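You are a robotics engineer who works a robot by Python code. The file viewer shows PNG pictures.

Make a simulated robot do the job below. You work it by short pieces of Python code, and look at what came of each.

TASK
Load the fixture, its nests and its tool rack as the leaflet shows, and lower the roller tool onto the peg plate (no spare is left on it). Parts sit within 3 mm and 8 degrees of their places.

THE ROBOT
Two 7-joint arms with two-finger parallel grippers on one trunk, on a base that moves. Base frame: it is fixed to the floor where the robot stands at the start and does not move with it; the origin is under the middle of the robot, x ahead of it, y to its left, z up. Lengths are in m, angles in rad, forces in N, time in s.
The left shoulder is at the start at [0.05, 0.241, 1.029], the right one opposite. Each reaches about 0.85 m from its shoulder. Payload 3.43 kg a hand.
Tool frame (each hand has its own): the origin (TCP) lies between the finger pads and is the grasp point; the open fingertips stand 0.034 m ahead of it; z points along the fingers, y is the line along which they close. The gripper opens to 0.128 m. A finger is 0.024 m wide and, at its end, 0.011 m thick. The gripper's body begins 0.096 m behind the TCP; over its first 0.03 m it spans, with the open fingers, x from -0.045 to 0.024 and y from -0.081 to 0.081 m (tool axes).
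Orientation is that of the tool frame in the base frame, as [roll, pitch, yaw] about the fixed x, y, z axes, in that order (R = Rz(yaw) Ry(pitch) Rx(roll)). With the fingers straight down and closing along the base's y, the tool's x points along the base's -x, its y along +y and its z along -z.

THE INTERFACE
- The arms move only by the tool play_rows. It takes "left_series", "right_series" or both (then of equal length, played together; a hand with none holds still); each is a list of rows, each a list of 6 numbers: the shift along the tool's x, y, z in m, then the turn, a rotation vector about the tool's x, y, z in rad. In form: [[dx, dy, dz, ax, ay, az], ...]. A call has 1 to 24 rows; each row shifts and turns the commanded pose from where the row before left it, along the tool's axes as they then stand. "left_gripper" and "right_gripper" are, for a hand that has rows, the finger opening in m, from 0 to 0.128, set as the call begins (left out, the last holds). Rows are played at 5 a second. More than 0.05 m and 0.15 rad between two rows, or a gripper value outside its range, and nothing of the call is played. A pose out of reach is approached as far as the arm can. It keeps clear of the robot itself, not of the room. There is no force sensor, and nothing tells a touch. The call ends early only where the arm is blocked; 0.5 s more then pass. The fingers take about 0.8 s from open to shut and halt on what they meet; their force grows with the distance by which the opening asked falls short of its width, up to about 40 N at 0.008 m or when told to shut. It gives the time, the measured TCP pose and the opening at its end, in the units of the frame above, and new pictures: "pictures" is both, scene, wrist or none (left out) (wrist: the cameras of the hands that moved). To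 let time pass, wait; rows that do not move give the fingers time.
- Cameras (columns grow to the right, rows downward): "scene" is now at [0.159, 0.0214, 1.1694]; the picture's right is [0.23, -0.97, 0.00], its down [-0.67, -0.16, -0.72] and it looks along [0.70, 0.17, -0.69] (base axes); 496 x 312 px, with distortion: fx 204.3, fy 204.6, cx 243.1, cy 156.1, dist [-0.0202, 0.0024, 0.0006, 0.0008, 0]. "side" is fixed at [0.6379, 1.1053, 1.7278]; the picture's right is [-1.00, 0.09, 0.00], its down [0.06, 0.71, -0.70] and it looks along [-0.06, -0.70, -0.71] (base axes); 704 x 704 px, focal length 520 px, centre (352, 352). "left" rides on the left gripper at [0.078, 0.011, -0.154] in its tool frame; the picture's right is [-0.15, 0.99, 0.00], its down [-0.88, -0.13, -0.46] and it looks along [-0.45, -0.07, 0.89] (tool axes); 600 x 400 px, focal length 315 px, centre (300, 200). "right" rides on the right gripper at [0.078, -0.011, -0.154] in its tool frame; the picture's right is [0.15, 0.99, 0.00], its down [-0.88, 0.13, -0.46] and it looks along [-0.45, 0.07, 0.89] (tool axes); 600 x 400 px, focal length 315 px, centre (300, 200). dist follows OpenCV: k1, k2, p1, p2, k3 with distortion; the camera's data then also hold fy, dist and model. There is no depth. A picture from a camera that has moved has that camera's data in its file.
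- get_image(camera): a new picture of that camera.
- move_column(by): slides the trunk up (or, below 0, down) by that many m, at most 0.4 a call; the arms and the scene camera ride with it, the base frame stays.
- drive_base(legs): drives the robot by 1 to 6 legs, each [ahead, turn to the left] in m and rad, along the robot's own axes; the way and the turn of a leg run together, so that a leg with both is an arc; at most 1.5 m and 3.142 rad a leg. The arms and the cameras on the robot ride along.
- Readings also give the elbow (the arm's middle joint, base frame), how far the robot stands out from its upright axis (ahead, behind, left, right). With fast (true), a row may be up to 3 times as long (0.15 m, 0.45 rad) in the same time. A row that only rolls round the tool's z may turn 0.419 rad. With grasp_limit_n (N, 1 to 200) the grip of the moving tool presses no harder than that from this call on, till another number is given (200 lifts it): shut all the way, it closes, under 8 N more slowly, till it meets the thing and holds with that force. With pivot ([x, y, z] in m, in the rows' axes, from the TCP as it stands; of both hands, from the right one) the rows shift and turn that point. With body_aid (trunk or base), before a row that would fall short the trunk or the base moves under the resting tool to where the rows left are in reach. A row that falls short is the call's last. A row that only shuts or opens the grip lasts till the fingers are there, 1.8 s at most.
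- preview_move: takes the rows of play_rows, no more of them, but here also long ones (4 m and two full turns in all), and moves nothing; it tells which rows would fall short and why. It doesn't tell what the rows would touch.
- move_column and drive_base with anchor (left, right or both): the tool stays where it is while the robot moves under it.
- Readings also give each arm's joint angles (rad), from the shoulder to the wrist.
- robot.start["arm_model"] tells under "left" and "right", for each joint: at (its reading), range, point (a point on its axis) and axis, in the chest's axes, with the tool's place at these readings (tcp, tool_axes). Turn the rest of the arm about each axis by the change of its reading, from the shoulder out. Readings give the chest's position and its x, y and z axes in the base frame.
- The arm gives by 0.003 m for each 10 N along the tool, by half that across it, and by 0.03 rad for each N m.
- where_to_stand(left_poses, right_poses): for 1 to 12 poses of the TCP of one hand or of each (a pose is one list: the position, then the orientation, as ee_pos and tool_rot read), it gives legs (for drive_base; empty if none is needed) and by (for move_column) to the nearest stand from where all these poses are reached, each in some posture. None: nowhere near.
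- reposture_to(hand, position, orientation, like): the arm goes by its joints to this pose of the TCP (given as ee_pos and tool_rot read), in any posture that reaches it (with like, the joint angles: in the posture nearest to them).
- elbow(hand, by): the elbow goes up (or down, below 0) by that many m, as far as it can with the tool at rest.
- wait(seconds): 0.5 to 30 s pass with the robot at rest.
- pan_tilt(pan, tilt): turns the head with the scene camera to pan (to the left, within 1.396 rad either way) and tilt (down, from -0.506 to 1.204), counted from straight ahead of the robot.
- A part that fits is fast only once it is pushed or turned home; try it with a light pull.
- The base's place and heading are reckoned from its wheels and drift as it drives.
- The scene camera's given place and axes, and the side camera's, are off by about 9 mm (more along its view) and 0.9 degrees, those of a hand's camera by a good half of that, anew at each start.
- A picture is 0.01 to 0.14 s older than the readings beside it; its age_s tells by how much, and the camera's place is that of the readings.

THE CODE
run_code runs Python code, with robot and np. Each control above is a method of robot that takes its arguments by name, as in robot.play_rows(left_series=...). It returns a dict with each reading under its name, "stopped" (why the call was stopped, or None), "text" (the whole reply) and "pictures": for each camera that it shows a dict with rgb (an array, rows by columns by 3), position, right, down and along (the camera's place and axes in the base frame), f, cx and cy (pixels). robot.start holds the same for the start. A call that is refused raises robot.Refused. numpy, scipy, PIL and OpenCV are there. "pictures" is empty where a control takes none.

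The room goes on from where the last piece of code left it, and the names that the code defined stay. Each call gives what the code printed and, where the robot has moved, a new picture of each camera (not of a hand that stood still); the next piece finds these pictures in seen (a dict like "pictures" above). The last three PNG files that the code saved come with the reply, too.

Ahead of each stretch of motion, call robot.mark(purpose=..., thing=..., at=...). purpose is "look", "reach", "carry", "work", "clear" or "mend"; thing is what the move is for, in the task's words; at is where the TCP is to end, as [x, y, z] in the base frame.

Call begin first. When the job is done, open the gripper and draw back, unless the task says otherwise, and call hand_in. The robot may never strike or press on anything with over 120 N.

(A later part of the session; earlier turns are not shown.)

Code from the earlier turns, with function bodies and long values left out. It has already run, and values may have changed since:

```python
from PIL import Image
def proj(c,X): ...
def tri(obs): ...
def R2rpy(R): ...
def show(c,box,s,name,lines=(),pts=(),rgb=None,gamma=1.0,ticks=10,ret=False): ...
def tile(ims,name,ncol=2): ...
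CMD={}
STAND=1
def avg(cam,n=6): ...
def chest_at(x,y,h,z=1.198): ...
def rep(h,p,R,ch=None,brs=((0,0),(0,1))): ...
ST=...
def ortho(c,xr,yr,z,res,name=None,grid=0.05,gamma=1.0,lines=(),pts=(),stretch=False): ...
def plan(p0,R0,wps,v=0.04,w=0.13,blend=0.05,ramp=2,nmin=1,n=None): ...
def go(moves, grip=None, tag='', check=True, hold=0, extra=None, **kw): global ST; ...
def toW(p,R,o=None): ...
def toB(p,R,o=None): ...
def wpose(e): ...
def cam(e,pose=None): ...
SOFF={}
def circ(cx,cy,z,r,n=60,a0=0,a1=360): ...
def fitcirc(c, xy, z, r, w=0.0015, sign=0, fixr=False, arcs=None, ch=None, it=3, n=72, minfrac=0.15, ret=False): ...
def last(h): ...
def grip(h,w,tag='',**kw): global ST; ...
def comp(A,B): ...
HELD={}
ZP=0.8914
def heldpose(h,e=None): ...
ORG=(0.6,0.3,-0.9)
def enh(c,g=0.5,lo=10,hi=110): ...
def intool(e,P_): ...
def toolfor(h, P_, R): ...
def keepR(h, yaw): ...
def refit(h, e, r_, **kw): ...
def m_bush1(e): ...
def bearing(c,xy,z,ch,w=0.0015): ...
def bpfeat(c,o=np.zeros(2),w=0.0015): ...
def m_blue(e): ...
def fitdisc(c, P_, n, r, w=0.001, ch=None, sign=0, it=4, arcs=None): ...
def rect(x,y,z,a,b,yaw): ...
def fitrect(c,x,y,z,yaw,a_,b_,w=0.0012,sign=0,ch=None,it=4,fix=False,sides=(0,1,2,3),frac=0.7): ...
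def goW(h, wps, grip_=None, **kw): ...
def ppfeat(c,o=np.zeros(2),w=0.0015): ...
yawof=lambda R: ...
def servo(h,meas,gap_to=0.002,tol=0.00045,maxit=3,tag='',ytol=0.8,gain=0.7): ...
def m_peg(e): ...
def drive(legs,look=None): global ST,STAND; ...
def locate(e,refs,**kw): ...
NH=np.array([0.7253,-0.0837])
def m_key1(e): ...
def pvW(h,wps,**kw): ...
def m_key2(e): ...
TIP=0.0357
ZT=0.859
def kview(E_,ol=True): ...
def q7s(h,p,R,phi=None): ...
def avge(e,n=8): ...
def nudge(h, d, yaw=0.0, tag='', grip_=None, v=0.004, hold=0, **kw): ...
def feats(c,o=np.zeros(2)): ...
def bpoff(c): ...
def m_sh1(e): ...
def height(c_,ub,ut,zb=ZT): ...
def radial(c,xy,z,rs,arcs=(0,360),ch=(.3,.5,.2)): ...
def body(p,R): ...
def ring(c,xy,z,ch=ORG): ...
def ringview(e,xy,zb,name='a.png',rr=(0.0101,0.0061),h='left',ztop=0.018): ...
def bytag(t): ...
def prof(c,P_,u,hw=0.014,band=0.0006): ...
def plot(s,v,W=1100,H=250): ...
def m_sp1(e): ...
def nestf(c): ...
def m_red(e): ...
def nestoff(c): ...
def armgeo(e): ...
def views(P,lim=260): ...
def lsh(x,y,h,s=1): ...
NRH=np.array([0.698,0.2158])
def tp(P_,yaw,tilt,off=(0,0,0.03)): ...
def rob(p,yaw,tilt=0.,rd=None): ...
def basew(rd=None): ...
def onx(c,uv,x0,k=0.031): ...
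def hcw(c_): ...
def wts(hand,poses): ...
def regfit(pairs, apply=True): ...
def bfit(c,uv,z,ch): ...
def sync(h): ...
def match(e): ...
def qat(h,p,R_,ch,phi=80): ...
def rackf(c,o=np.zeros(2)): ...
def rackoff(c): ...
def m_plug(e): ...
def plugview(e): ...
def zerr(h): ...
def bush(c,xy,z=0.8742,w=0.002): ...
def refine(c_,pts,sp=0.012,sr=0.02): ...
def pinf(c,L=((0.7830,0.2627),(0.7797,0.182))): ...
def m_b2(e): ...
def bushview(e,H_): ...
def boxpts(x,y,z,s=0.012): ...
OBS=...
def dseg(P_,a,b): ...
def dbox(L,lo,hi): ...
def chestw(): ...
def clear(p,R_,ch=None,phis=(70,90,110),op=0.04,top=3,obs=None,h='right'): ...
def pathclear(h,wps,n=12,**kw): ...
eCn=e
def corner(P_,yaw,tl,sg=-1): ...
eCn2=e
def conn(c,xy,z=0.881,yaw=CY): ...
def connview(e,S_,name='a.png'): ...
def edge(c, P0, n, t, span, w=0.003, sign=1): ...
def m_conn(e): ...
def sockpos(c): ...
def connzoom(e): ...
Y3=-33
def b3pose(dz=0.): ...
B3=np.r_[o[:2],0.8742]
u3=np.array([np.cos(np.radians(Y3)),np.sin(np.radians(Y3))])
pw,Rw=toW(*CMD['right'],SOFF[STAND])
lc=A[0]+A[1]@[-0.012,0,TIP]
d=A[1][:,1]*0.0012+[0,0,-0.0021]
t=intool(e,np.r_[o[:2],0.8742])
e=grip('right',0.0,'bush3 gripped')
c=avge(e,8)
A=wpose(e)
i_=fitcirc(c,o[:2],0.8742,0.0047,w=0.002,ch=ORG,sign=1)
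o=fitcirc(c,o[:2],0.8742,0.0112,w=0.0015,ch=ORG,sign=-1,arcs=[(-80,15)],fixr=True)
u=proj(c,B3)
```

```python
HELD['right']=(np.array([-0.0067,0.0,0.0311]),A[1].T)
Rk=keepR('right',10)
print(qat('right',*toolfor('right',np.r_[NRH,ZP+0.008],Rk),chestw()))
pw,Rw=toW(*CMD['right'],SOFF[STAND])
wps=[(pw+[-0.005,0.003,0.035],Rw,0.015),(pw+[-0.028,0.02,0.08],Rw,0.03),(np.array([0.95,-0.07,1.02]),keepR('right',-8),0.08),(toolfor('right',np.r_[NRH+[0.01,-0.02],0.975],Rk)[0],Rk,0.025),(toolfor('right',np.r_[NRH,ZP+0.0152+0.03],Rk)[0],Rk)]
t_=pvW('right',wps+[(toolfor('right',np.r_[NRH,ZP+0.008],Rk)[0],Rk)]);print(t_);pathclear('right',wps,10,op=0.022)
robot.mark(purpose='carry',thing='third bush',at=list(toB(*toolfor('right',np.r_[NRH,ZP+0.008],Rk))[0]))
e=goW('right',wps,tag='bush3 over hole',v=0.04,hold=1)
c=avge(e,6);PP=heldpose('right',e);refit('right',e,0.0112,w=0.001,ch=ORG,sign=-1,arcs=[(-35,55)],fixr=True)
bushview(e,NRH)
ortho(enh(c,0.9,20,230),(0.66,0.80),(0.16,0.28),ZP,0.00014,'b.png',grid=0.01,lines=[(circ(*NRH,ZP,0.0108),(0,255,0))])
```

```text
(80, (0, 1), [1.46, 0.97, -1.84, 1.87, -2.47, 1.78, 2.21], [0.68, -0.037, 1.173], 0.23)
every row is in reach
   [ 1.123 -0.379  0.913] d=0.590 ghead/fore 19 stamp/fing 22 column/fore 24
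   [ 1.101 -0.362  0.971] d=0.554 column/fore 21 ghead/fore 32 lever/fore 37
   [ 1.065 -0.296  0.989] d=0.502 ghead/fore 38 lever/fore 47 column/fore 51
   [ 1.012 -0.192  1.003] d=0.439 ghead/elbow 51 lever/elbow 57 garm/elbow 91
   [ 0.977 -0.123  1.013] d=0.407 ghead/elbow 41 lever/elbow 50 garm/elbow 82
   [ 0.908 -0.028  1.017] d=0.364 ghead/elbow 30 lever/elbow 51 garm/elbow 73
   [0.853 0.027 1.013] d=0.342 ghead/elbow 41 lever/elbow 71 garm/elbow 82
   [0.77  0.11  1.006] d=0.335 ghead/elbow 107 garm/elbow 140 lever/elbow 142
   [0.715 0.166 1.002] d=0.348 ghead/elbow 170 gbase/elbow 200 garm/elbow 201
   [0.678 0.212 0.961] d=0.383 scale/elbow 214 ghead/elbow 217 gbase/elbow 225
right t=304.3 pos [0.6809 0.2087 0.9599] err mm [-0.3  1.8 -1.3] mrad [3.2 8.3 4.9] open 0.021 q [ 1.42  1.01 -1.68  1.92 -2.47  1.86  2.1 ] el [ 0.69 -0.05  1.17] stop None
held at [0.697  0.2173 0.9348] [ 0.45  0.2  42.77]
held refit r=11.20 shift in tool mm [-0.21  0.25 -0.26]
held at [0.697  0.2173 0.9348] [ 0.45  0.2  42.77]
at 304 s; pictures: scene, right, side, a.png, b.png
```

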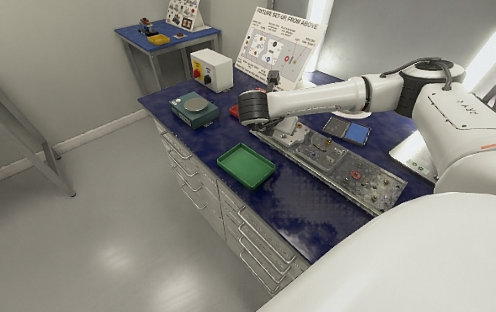

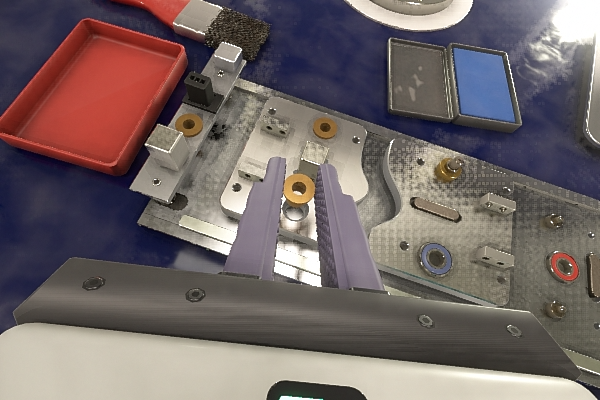

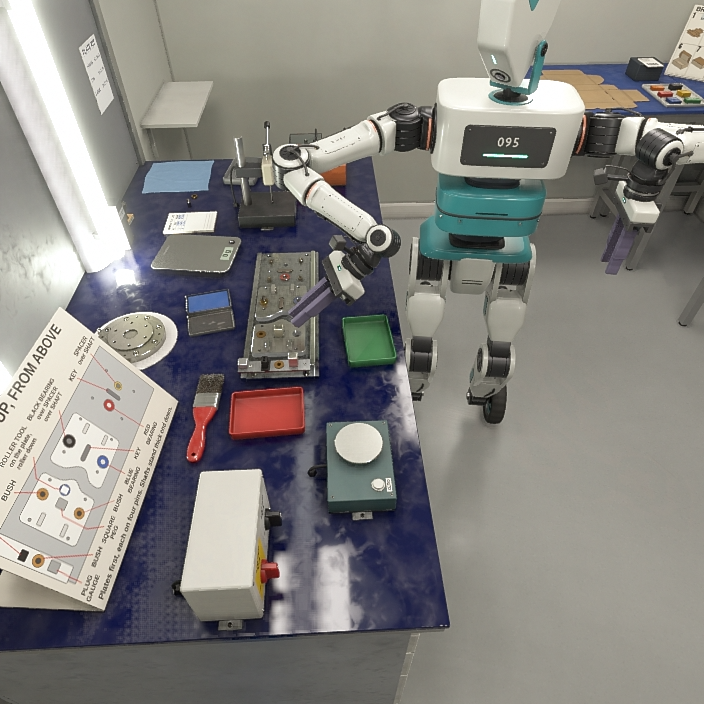

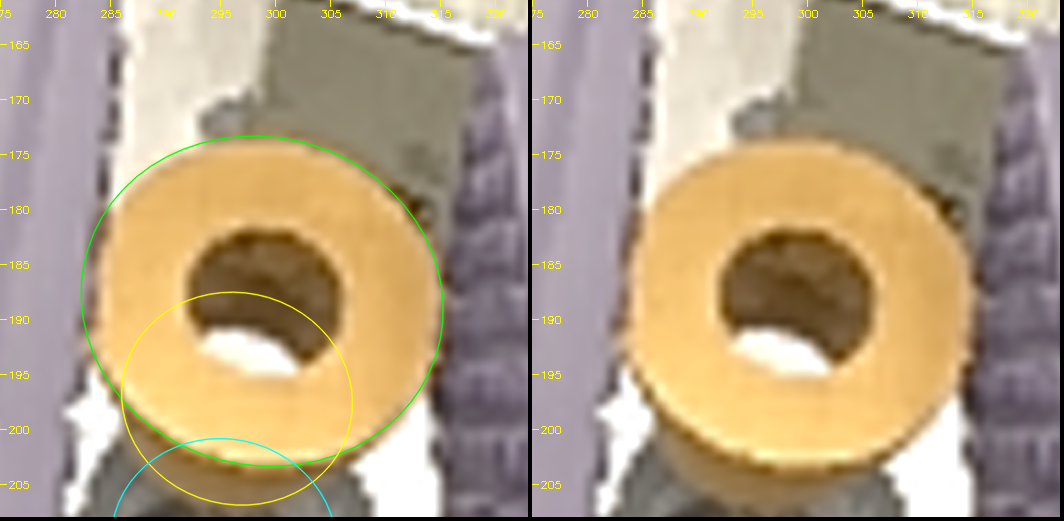

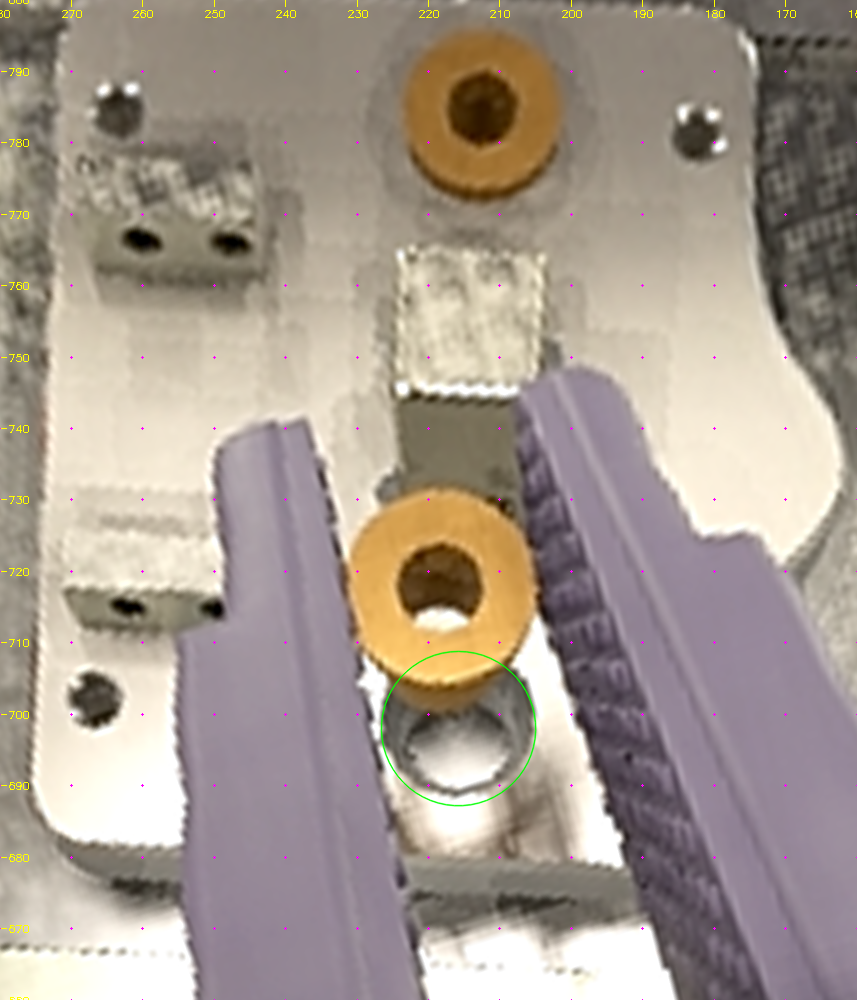

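```python
eNH=e
h_=fitcirc(c,(0.699,0.216),ZP,0.0108,w=0.0012,sign=1,arcs=[(60,300)]);print('hole',h_)
PL2=((0.7845,0.2635),(0.781,0.1825),(0.702,0.2667))
PREF2=pinf(c,PL2);print(PREF2);NH2=h_[:2].copy()
HELD['right']=(HELD['right'][0]+[-0.0001,0.0002,-0.0001],HELD['right'][1])
def m_b3(e):
    Pb=comp(wpose(e),(HELD['right'][0]+HELD['right'][1]@[0,0,-0.0152],np.eye(3)))[0];D=(pinf(cam(e),PL2)-PREF2)[:,:2];print('    ',np.round(D*1000,2).tolist())
    return NH2+np.median(D,0)-Pb[:2],Pb[2]-ZP
d,gap=m_b3(e);print(d,gap)
e=nudge('right',[d[0]*0.8,d[1]*0.8,-(gap-0.002)],tag='bush3 low',v=0.008,hold=1)
print(m_b3(e))
def bushview(e,H_,r=0.0083):
    c=cam(e);PP=heldpose('right',e);Pb=comp(wpose(e),(HELD['right'][0]+HELD['right'][1]@[0,0,-0.0152],np.eye(3)))[0];u=proj(c,PP[0]);L=[(proj(c,circ(*PP[0],0.0112)),(0,255,0)),(proj(c,circ(*Pb,0.0076)),(255,255,0)),(proj(c,circ(*H_,ZP,r)),(0,255,255))]
    tile([show(enh(c,0.8,10,220),(u[0]-24,u[1]-22,u[0]+24,u[1]+30),11,None,ticks=5,lines=L_) for L_ in (L,[])],'a.png')
bushview(e,NH2+np.median((pinf(cam(e),PL2)-PREF2)[:,:2],0),0.0108)
```

```text
hole [0.6994 0.216  0.0109 0.0001]
[[0.784  0.2632 0.0033]
 [0.7808 0.1827 0.0032]
 [0.7019 0.2669 0.0038]]
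     [[0.0, 0.0], [0.0, 0.0], [0.0, 0.0]]
[ 0.0026 -0.0012] 0.028180630226460557
right t=305.9 pos [0.6839 0.2069 0.9379] err mm [0.2 0.9 2.6] mrad [4.4 8.5 5.3] open 0.021 q [ 1.42  1.   -1.73  1.9  -2.48  1.82  2.14] el [ 0.68 -0.05  1.16] stop None
     [[0.76, 0.24], [0.26, -0.36], [0.19, 0.02]]
(array([0.    , 0.0002]), np.float64(0.0060719850312920265))
held at [0.6998 0.2157 0.9127] [ 0.48  0.18 42.79]
at 306 s; pictures: scene, right, side, a.png
```

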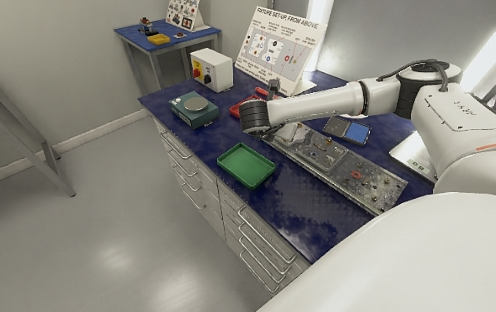

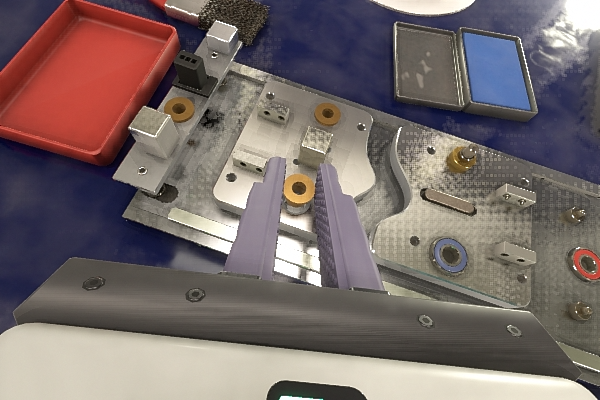

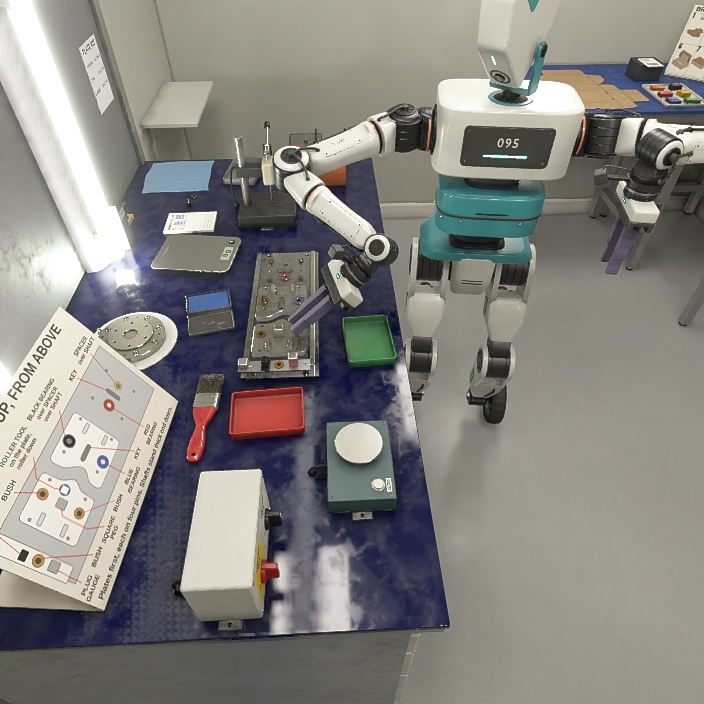

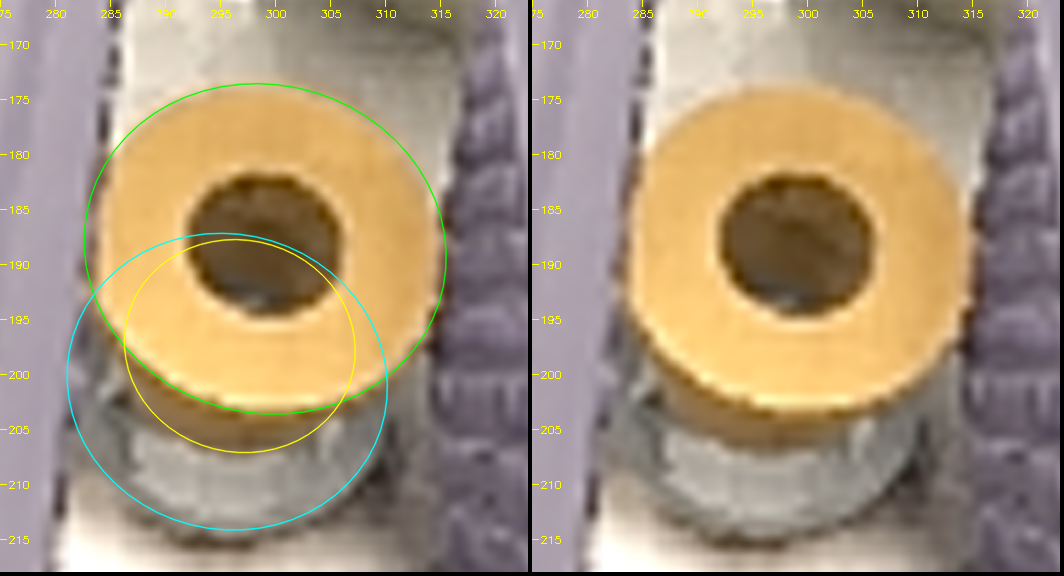

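```python
e=nudge('right',[0,0.0001,-0.0118],tag='bush3 in',v=0.0035,hold=1);d,gap=m_b3(e);print(d,gap,zerr('right'))
if gap>-0.0062 or np.hypot(*d)>0.0007:
    e=nudge('right',[d[0]*0.6,d[1]*0.6,min(0,-0.0072-gap)],tag='bush3 in 2',v=0.002,hold=1);print(m_b3(e),zerr('right'))
refit('right',e,0.0112,w=0.001,ch=ORG,sign=-1,arcs=[(-35,55)],fixr=True)
bushview(e,NH2+np.median((pinf(cam(e),PL2)-PREF2)[:,:2],0),0.0108)
```

```text
right t=307.4 pos [0.6833 0.2073 0.9257] err mm [-0.8  1.4  2.5] mrad [1.6 5.7 5.8] open 0.021 q [ 1.39  0.99 -1.74  1.89 -2.5   1.8   2.15] el [ 0.68 -0.05  1.16] stop None
     [[-0.63, 0.85], [-0.38, 0.51], [-0.4, 0.36]]
[-0.0001  0.0001] -0.006178780759555136 0.0022134182770899846
right t=308.1 pos [0.684  0.2075 0.9245] err mm [-0.1  1.2  2.4] mrad [3.8 8.6 6.1] open 0.021 q [ 1.39  1.   -1.74  1.89 -2.5   1.8   2.16] el [ 0.69 -0.05  1.16] stop None
     [[0.1, 1.11], [-0.12, 0.56], [-0.11, 0.75]]
(array([-0.0001,  0.0005]), np.float64(-0.007139747281543873)) 0.002034637517534854
held refit r=11.20 shift in tool mm [-0.17 -0.14 -0.2 ]
held at [0.6995 0.2161 0.8995] [ 0.44  0.19 42.81]
at 308 s; pictures: scene, right, side, a.png
```

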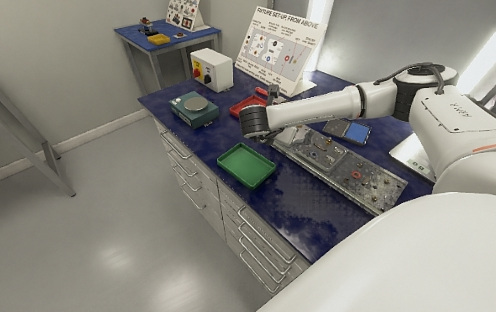

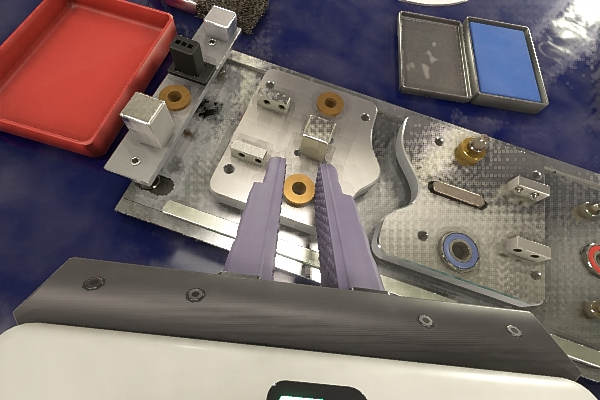

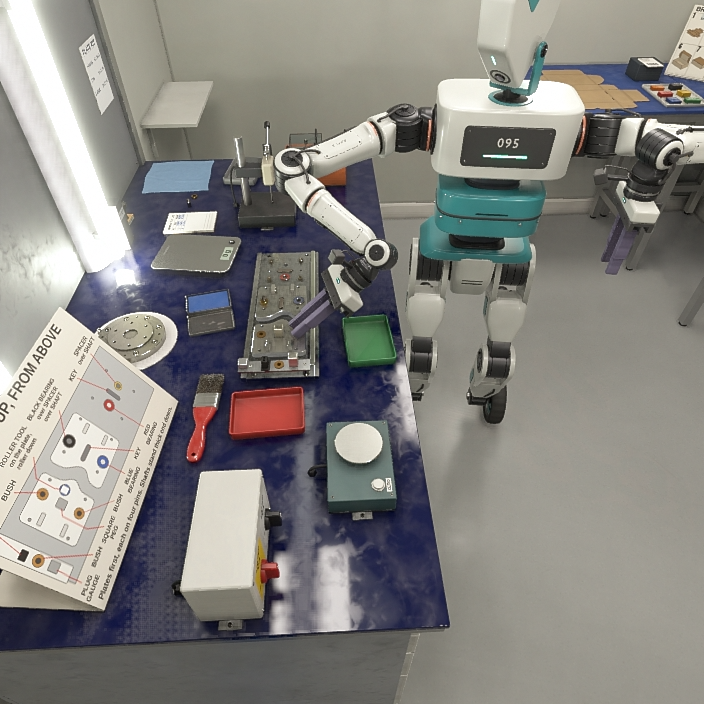

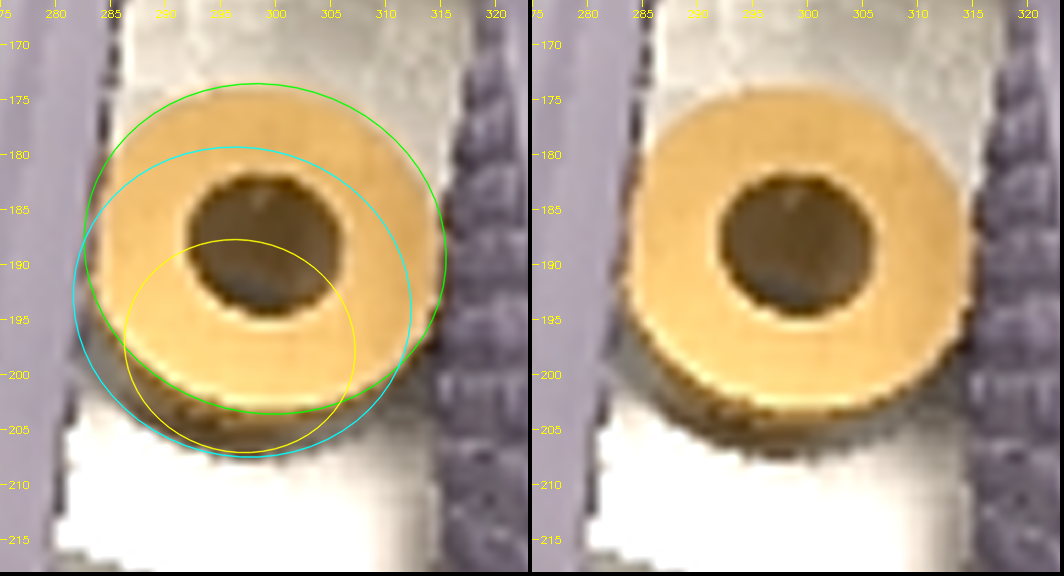

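```python
robot.mark(purpose='clear',thing='third bush',at=list(CMD['right'][0]+[-0.02,0,0.06]))
eb3r=grip('right',0.031,'bush3 released');c=avge(eb3r,6)
H_=NH2+np.median((pinf(c,PL2)-PREF2)[:,:2],0)
for z in (0.001,0.0023,0.004): print(z,bush(c,H_,ZP+z)[0][:3]-[*H_,0])
u=proj(c,np.r_[H_,ZP]);show(enh(c,0.8,10,230),(u[0]-30,u[1]-25,u[0]+30,u[1]+25),12,'a.png',ticks=5,lines=[(proj(c,circ(*H_,ZP+0.0023,0.0112)),(0,255,0))])
cs=[cam(eCn),cam(eCn2),cam(bytag('connector gripped'))]
X2,r_=tri([(cs[0],(478.8,216.3)),(cs[1],(539,241)),(cs[2],(529,242))]);print('shaft2 top',X2,r_)
tile([show(enh(c_,0.7,5,180),(*(proj(c_,X2)-[36,15]),*(proj(c_,X2)+[14,20])),8,None,ticks=5) for c_ in cs],'b.png',3)
SP2=np.array([1.0277,-0.5063,0.863]);BK=np.array([0.8557,-0.5245,0.8663])
for by,hd,cz in [(-0.48,80,1.195),(-0.52,80,1.195),(-0.56,80,1.195),(-0.52,80,1.222)]:
    ch=chest_at(0.15,by,hd,cz);print(by,hd,cz,lsh(0.15,by,hd,-1))
    for nm,P_,yws,t0 in (('shaft2',[1.034,-0.448,0.868],(0,20),8),('spacer2',[1.0277,-0.5063,0.8595],(0,),6),('black',[0.8557,-0.5245,0.861],(0,-90),0),('NH',[*NH[:2],0.878],(0,60),12)):
        for yw in yws:
            for tl in range(t0,40,2):
                p,R_=corner(P_,yw,-tl);t_=clear(p,R_,ch,op=0.036)
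                if float(t_[2:7])<0.598: print('   ',nm,yw,tl,t_);break
```

```text
right t=308.9 pos [0.6843 0.2073 0.9245] err mm [0.1 1.1 2.4] mrad [3.9 8.6 6.1] open 0.0311 q [ 1.39  1.   -1.74  1.89 -2.5   1.8   2.16] el [ 0.69 -0.05  1.16] stop None
0.001 [ 0.0002 -0.0002  0.0114]
0.0023 [-0.0004 -0.0002  0.0113]
0.004 [-0.0011 -0.0003  0.0112]
shaft2 top [ 1.0358 -0.4469  0.8841] [array([-0. ,  0.2]), array([ 0.1, -0.4]), array([-0.1,  0.2])]
-0.48 80 1.195 [ 0.3962 -0.4726]
    shaft2 0 12 d=0.596 lever/fore -10 pad/fing 13 guard/elbow 48
    shaft2 20 14 d=0.590 lever/fore -2 pad/fing 11 guard/elbow 39
    spacer2 0 12 d=0.592 lever/fore 16 guard/elbow 37 tray/fing 52
    black 0 0 d=0.478 tray/fing 0 guard/elbow 1 gbase/fing 32
    black -90 0 d=0.468 guard/elbow -1 tray/fing 6 lever/fore 41
    NH 0 12 d=0.484 lever/elbow 19 ghead/elbow 22 garm/elbow 61
    NH 60 12 d=0.468 lever/elbow 5 ghead/elbow 13 garm/elbow 55
-0.52 80 1.195 [ 0.3962 -0.5126]
    shaft2 0 14 d=0.590 lever/fore -1 pad/fing 13 guard/elbow 40
    shaft2 20 14 d=0.592 lever/fore 8 pad/fing 11 guard/elbow 41
    spacer2 0 12 d=0.591 lever/fore 30 guard/elbow 36 tray/fing 52
    black 0 0 d=0.476 tray/fing 0 guard/elbow 0 gbase/fing 32
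    black -90 0 d=0.464 guard/elbow -1 tray/fing 6 lever/wrist 42
    NH 0 12 d=0.517 lever/elbow 34 ghead/elbow 37 garm/elbow 77
    NH 60 12 d=0.499 lever/elbow 14 ghead/elbow 24 garm/elbow 65
-0.56 80 1.195 [ 0.3962 -0.5526]
    shaft2 0 14 d=0.596 lever/fore 6 pad/fing 13 guard/elbow 44
    shaft2 20 14 d=0.596 pad/fing 11 lever/fore 16 guard/elbow 44
    spacer2 0 12 d=0.592 guard/elbow 37 lever/fore 41 tray/fing 52
    black 0 0 d=0.476 tray/fing 0 guard/elbow 0 gbase/fing 32
    black -90 0 d=0.464 guard/elbow -1 tray/fing 6 lever/wrist 42
    NH 0 12 d=0.551 lever/elbow 57 ghead/elbow 59 garm/elbow 99
    NH 60 12 d=0.531 lever/elbow 30 ghead/elbow 40 garm/elbow 81
-0.52 80 1.222 [ 0.3962 -0.5126]
    shaft2 0 14 d=0.594 lever/fore 4 pad/fing 13 guard/elbow 55
    shaft2 20 14 d=0.595 pad/fing 11 lever/fore 11 guard/elbow 56
    spacer2 0 12 d=0.594 lever/fore 30 tray/fing 52 guard/elbow 52
    black 0 0 d=0.480 tray/fing 0 guard/elbow 15 gbase/fing 32
    black -90 0 d=0.469 tray/fing 6 guard/elbow 13 lever/wrist 42
    NH 0 12 d=0.520 lever/elbow 43 ghead/elbow 49 garm/elbow 89
    NH 60 12 d=0.502 lever/elbow 22 ghead/elbow 37 garm/elbow 78
at 309 s; pictures: scene, right, side, a.png, b.png
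```

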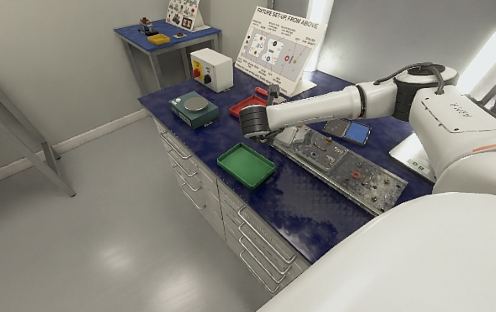

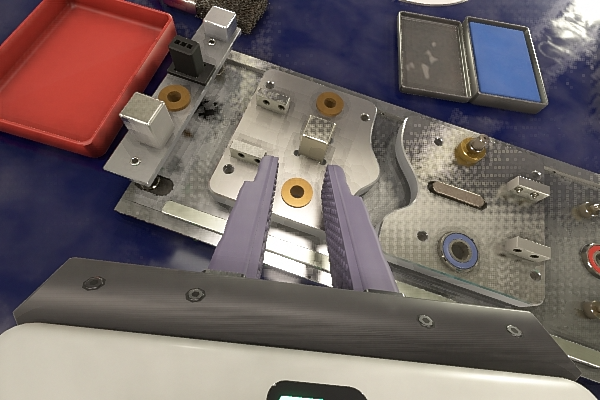

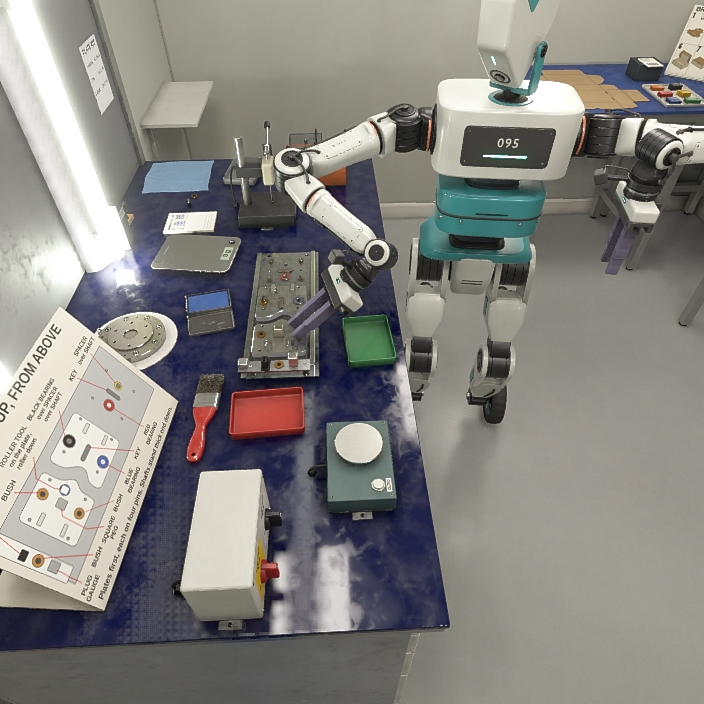

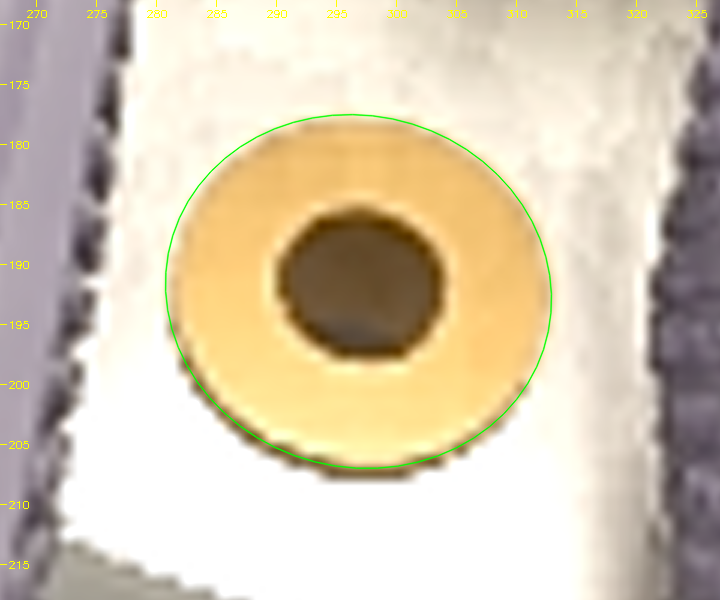

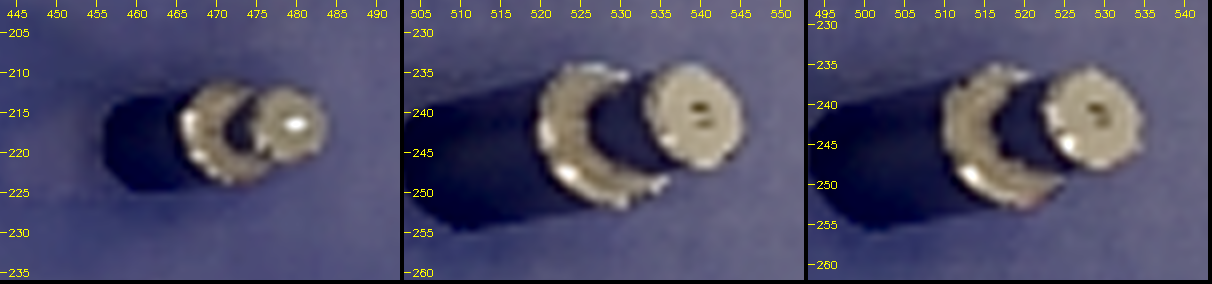

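```python
import inspect
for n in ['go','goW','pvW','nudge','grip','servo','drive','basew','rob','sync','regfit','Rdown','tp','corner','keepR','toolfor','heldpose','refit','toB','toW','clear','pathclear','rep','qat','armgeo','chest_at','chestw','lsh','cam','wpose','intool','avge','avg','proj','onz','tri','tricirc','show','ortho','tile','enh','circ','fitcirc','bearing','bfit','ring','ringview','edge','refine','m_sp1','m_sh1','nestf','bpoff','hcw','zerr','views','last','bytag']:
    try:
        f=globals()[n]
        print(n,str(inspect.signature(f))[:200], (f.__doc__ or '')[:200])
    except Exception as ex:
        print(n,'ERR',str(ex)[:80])
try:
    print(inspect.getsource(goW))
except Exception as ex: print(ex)
print({k:(v.min(0).round(3).tolist(),v.max(0).round(3).tolist()) for k,v in OBS.items()})
```

```text
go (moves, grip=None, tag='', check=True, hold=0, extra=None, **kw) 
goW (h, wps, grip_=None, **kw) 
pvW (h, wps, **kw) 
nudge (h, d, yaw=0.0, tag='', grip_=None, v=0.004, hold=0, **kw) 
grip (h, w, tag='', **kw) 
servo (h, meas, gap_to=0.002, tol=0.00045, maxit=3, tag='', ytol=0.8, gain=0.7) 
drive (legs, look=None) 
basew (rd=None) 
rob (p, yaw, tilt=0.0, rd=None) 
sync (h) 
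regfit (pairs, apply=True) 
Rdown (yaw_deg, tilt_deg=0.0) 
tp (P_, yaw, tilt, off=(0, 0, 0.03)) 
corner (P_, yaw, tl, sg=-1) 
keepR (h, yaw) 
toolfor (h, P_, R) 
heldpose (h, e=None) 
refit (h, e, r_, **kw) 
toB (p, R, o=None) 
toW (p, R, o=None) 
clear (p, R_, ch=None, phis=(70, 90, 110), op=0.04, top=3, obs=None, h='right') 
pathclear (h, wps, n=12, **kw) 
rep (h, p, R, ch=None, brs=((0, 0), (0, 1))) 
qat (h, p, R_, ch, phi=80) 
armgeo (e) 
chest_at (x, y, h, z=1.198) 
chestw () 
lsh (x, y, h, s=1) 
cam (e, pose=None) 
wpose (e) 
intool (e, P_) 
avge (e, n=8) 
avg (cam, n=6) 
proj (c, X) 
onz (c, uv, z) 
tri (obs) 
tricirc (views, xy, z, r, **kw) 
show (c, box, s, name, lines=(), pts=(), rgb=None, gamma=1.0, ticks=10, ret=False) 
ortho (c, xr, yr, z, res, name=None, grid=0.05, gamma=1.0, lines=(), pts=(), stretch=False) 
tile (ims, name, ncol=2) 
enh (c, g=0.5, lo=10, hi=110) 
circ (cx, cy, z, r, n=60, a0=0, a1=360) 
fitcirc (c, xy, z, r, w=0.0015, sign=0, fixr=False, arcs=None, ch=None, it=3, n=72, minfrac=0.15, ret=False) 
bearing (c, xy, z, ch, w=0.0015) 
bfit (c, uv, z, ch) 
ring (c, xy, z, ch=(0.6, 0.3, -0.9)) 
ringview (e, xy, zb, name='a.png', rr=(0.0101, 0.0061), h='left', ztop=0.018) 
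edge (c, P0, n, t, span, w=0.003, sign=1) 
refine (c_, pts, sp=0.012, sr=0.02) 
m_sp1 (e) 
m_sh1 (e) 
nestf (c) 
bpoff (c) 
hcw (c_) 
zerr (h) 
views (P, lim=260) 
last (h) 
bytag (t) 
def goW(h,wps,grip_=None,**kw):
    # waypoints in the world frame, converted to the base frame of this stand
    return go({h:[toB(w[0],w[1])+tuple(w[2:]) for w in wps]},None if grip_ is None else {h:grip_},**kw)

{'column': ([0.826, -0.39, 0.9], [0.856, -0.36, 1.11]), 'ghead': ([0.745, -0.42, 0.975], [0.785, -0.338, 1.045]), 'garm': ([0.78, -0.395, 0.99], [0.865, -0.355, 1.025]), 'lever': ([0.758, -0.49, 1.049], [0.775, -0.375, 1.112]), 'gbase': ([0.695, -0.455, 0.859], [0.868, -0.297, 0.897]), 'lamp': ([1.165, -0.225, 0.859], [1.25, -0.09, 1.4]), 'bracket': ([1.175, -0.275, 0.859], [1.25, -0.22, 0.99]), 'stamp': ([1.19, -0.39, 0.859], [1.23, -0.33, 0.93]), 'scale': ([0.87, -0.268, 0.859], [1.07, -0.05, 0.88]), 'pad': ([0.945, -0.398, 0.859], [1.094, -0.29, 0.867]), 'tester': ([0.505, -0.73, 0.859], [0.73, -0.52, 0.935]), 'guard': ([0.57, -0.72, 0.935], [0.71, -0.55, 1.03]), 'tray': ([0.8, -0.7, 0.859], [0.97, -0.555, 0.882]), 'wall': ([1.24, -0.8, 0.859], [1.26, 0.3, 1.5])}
at 309 s; pictures: none, as the robot has not moved
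```

```python
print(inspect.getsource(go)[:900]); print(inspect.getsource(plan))
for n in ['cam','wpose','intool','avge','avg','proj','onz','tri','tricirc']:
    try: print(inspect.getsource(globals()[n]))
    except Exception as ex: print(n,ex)
print(basew(),np.degrees(basew()[2]),SOFF)
Sn=avg('side',6)
Image.fromarray(np.asarray(Sn['rgb']).astype(np.uint8)).resize((1408,1408),Image.BICUBIC).save('side.png')
```

```text
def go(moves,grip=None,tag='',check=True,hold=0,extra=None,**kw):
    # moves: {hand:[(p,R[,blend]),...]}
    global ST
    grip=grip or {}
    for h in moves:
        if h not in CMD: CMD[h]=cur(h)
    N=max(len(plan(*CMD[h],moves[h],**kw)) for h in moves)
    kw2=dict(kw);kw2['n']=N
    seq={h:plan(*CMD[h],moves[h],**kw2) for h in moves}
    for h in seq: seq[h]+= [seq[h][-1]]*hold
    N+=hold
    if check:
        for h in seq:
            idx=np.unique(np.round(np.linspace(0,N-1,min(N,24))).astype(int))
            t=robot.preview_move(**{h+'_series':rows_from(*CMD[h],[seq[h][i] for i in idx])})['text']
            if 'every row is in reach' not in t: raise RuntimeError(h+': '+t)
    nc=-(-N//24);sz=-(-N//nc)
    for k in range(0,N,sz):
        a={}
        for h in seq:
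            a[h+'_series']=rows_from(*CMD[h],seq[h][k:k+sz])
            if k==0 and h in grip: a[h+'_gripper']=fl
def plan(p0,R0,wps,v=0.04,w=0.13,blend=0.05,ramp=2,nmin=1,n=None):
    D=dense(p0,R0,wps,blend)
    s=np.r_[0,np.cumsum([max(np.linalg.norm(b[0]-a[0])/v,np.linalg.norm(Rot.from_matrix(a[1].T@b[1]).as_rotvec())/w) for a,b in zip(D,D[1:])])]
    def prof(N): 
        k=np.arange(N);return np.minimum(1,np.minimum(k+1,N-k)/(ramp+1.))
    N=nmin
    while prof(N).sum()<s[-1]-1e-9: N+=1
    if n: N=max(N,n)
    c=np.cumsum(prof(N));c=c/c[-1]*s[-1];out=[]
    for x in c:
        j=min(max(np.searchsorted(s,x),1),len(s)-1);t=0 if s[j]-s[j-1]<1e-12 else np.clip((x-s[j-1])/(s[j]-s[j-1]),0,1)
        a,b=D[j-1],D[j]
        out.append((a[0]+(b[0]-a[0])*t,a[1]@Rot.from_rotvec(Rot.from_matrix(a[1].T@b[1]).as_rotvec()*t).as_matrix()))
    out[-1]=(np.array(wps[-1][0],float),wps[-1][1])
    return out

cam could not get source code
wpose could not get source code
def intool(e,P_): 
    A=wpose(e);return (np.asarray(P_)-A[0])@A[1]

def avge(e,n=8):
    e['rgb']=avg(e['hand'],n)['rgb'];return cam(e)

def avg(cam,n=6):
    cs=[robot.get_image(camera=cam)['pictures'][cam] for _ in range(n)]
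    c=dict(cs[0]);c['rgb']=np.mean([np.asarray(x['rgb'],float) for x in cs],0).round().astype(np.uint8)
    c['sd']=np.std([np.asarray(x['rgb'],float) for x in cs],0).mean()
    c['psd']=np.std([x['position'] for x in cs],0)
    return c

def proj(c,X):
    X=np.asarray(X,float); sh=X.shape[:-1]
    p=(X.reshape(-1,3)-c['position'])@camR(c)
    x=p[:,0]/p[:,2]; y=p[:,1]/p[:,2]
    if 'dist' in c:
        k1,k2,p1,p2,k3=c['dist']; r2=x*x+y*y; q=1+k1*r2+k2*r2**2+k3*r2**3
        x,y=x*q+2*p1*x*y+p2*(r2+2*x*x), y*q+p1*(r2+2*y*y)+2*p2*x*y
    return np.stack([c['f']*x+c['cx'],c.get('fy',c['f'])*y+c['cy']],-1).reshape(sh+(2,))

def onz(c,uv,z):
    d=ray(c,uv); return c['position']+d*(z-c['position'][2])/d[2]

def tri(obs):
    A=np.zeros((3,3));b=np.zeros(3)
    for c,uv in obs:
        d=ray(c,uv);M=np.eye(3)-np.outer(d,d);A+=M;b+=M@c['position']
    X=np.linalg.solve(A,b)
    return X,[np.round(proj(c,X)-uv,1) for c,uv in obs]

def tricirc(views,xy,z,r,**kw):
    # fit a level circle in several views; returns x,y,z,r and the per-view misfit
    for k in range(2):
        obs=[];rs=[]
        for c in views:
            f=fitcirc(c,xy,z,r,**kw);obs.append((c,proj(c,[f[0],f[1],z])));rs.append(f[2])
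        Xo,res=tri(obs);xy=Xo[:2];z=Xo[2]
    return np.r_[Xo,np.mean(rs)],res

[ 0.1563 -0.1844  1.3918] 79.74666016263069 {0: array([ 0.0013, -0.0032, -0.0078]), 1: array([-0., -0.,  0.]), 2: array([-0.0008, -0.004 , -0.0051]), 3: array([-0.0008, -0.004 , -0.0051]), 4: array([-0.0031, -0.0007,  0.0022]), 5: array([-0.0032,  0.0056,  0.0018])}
at 309 s; pictures: side.png
```

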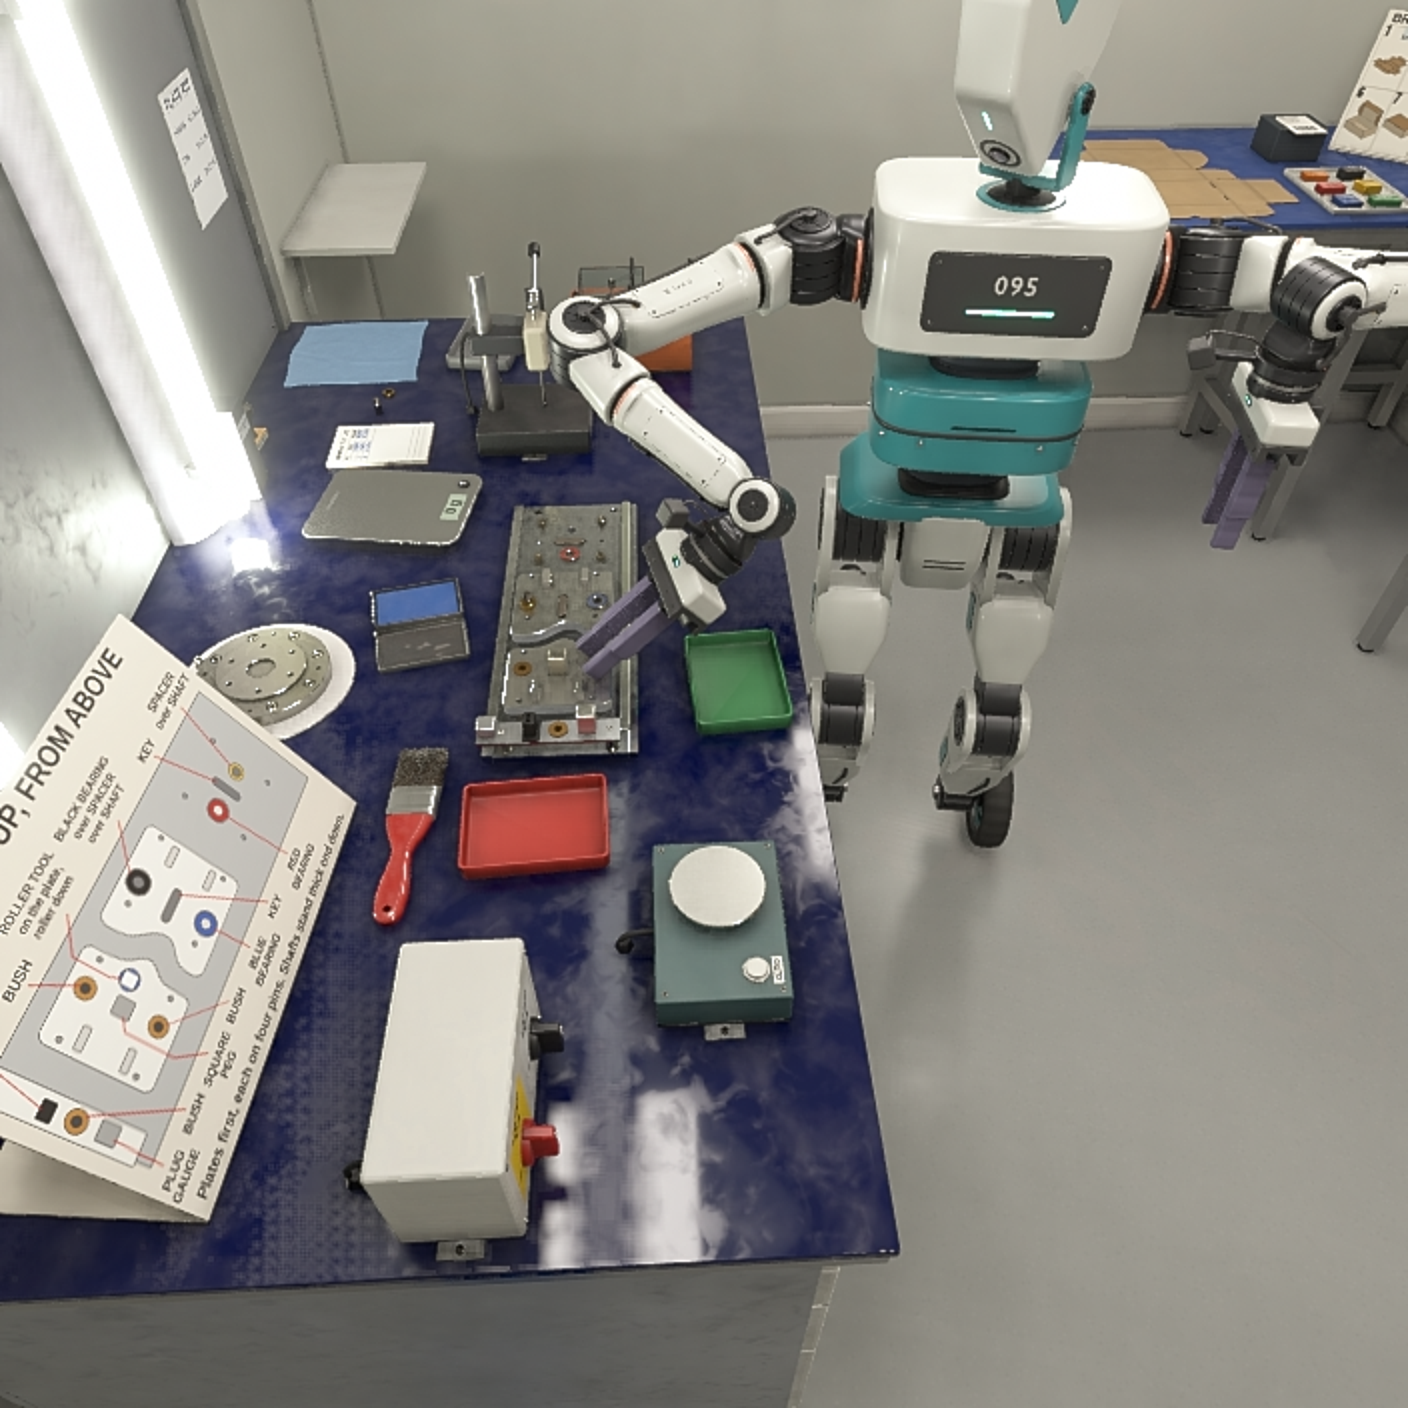

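```python
p0,R0=toW(*CMD['right'],SOFF[STAND]);print(p0)
pt,Rt=toW(*rob([0.40,-0.25,1.08],0,-20),SOFF[STAND]);print(pt,np.degrees(R2rpy(Rt)))
for yaw,tl in [(0,-20),(-35,-20),(-50,-25),(-70,-25),(35,0)]:
    for P_ in ([0.40,-0.25,1.08],[0.36,-0.28,1.10],[0.30,-0.30,1.10]):
        pt,Rt=toW(*rob(P_,yaw,tl),SOFF[STAND])
        print(yaw,tl,P_,pt.round(3),rep('right',pt,Rt,chestw()),qat('right',pt,Rt,chestw()))
print(armgeo(last('right')),ST['right_joints'] if 'right_joints' in ST else [k for k in ST])
```

```text
[0.6805 0.2116 0.9225]
[0.4774 0.164  1.08  ] [180.     -20.      79.4968]
0 -20 [0.4, -0.25, 1.08] [0.477 0.164 1.08 ] d=0.289 az=  -2 (0, 0) 65..110 | (0, 1) 65..110 (80, (0, 1), [2.32, 1.11, -2.0, 2.29, -1.48, 1.41, 1.13], [0.691, -0.111, 1.296], 0.57)
0 -20 [0.36, -0.28, 1.1] [0.5   0.119 1.1  ] d=0.264 az= -10 (0, 0) 75..110 | (0, 1) 75..110 (80, (1, 1), [-0.36, 1.93, 0.79, 2.38, -1.35, 1.41, 1.04], [0.695, -0.174, 1.307], 0.6)
0 -20 [0.3, -0.3, 1.1] [0.508 0.057 1.1  ] d=0.219 az= -19 (0, 0) - | (0, 1) - None
-35 -20 [0.4, -0.25, 1.08] [0.477 0.164 1.08 ] d=0.305 az=   8 (0, 0) 50..95 | (0, 1) 50..95 (80, (0, 1), [2.12, 0.95, -1.79, 2.23, -1.52, 1.66, 1.84], [0.672, -0.056, 1.296], 0.35)
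-35 -20 [0.36, -0.28, 1.1] [0.5   0.119 1.1  ] d=0.274 az=   2 (0, 0) 60..95 | (0, 1) 60..95 (80, (0, 1), [2.36, 1.08, -1.92, 2.34, -1.41, 1.67, 1.79], [0.687, -0.11, 1.306], 0.34)
-35 -20 [0.3, -0.3, 1.1] [0.508 0.057 1.1  ] d=0.223 az=  -4 (0, 0) - | (0, 1) - None
-50 -25 [0.4, -0.25, 1.08] [0.477 0.164 1.08 ] d=0.310 az=  13 (0, 0) 40..85 | (0, 1) 40..85 (75, (0, 1), [2.15, 0.83, -1.84, 2.21, -1.53, 1.73, 2.17], [0.653, -0.031, 1.313], 0.28)
-50 -25 [0.36, -0.28, 1.1] [0.5   0.119 1.1  ] d=0.275 az=   9 (0, 0) 50..85 | (0, 1) 50..85 (75, (0, 1), [2.33, 0.97, -1.92, 2.34, -1.43, 1.74, 2.13], [0.672, -0.083, 1.324], 0.26)
-50 -25 [0.3, -0.3, 1.1] [0.508 0.057 1.1  ] d=0.221 az=   5 (0, 0) - | (0, 1) - None
-70 -25 [0.4, -0.25, 1.08] [0.477 0.164 1.08 ] d=0.341 az=  15 (0, 0) 40..80 | (0, 1) 40..80 (70, (0, 1), [2.18, 0.73, -1.93, 2.09, -1.42, 1.76, 2.46], [0.631, -0.013, 1.331], 0.24)
-70 -25 [0.36, -0.28, 1.1] [0.5   0.119 1.1  ] d=0.305 az=  11 (0, 0) 45..80 | (0, 1) 45..80 (70, (0, 1), [2.34, 0.85, -1.99, 2.23, -1.34, 1.78, 2.45], [0.652, -0.06, 1.343], 0.23)
-70 -25 [0.3, -0.3, 1.1] [0.508 0.057 1.1  ] d=0.248 az=   9 (0, 0) 50..80 | (0, 1) 50..80 (70, (0, 1), [2.53, 0.98, -2.07, 2.44, -1.25, 1.78, 2.5], [0.669, -0.11, 1.345], 0.22)
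35 0 [0.4, -0.25, 1.08] [0.477 0.164 1.08 ] d=0.370 az=  -1 (0, 0) 60..100 | (0, 1) 55..100 (80, (0, 1), [2.16, 0.96, -1.89, 1.97, -1.2, 1.6, 0.35], [0.674, -0.063, 1.299], 0.4)
35 0 [0.36, -0.28, 1.1] [0.5   0.119 1.1  ] d=0.342 az=  -7 (0, 0) 65..100 | (0, 1) 65..100 (80, (0, 1), [2.41, 1.08, -2.06, 2.08, -1.12, 1.63, 0.31], [0.687, -0.115, 1.31], 0.38)
35 0 [0.3, -0.3, 1.1] [0.508 0.057 1.1  ] d=0.292 az= -13 (0, 0) 80..100 | (0, 1) 80..100 (80, (1, 1), [-0.3, 1.95, 0.72, 2.28, -1.05, 1.62, 0.3], [0.693, -0.179, 1.312], 0.39)
right d=0.391 az=  -5 dz=-0.121 tilt=50  left -0.234 up 0.028 ang 97 ['stopped', 'text', 'time', 'left_ee_pos', 'left_tool_rot', 'left_opening', 'left_joint angles', 'left_elbow', 'right_ee_pos', 'right_tool_rot', 'right_opening', 'right_joint angles', 'right_elbow', "right joints allow a turn about the tool's z of", 'trunk travel left (down, up)', 'robot x, y, heading', 'stands out', 'chest position', 'chest axes', 'head pan, tilt', 'pictures']
at 309 s; pictures: none, as the robot has not moved
```

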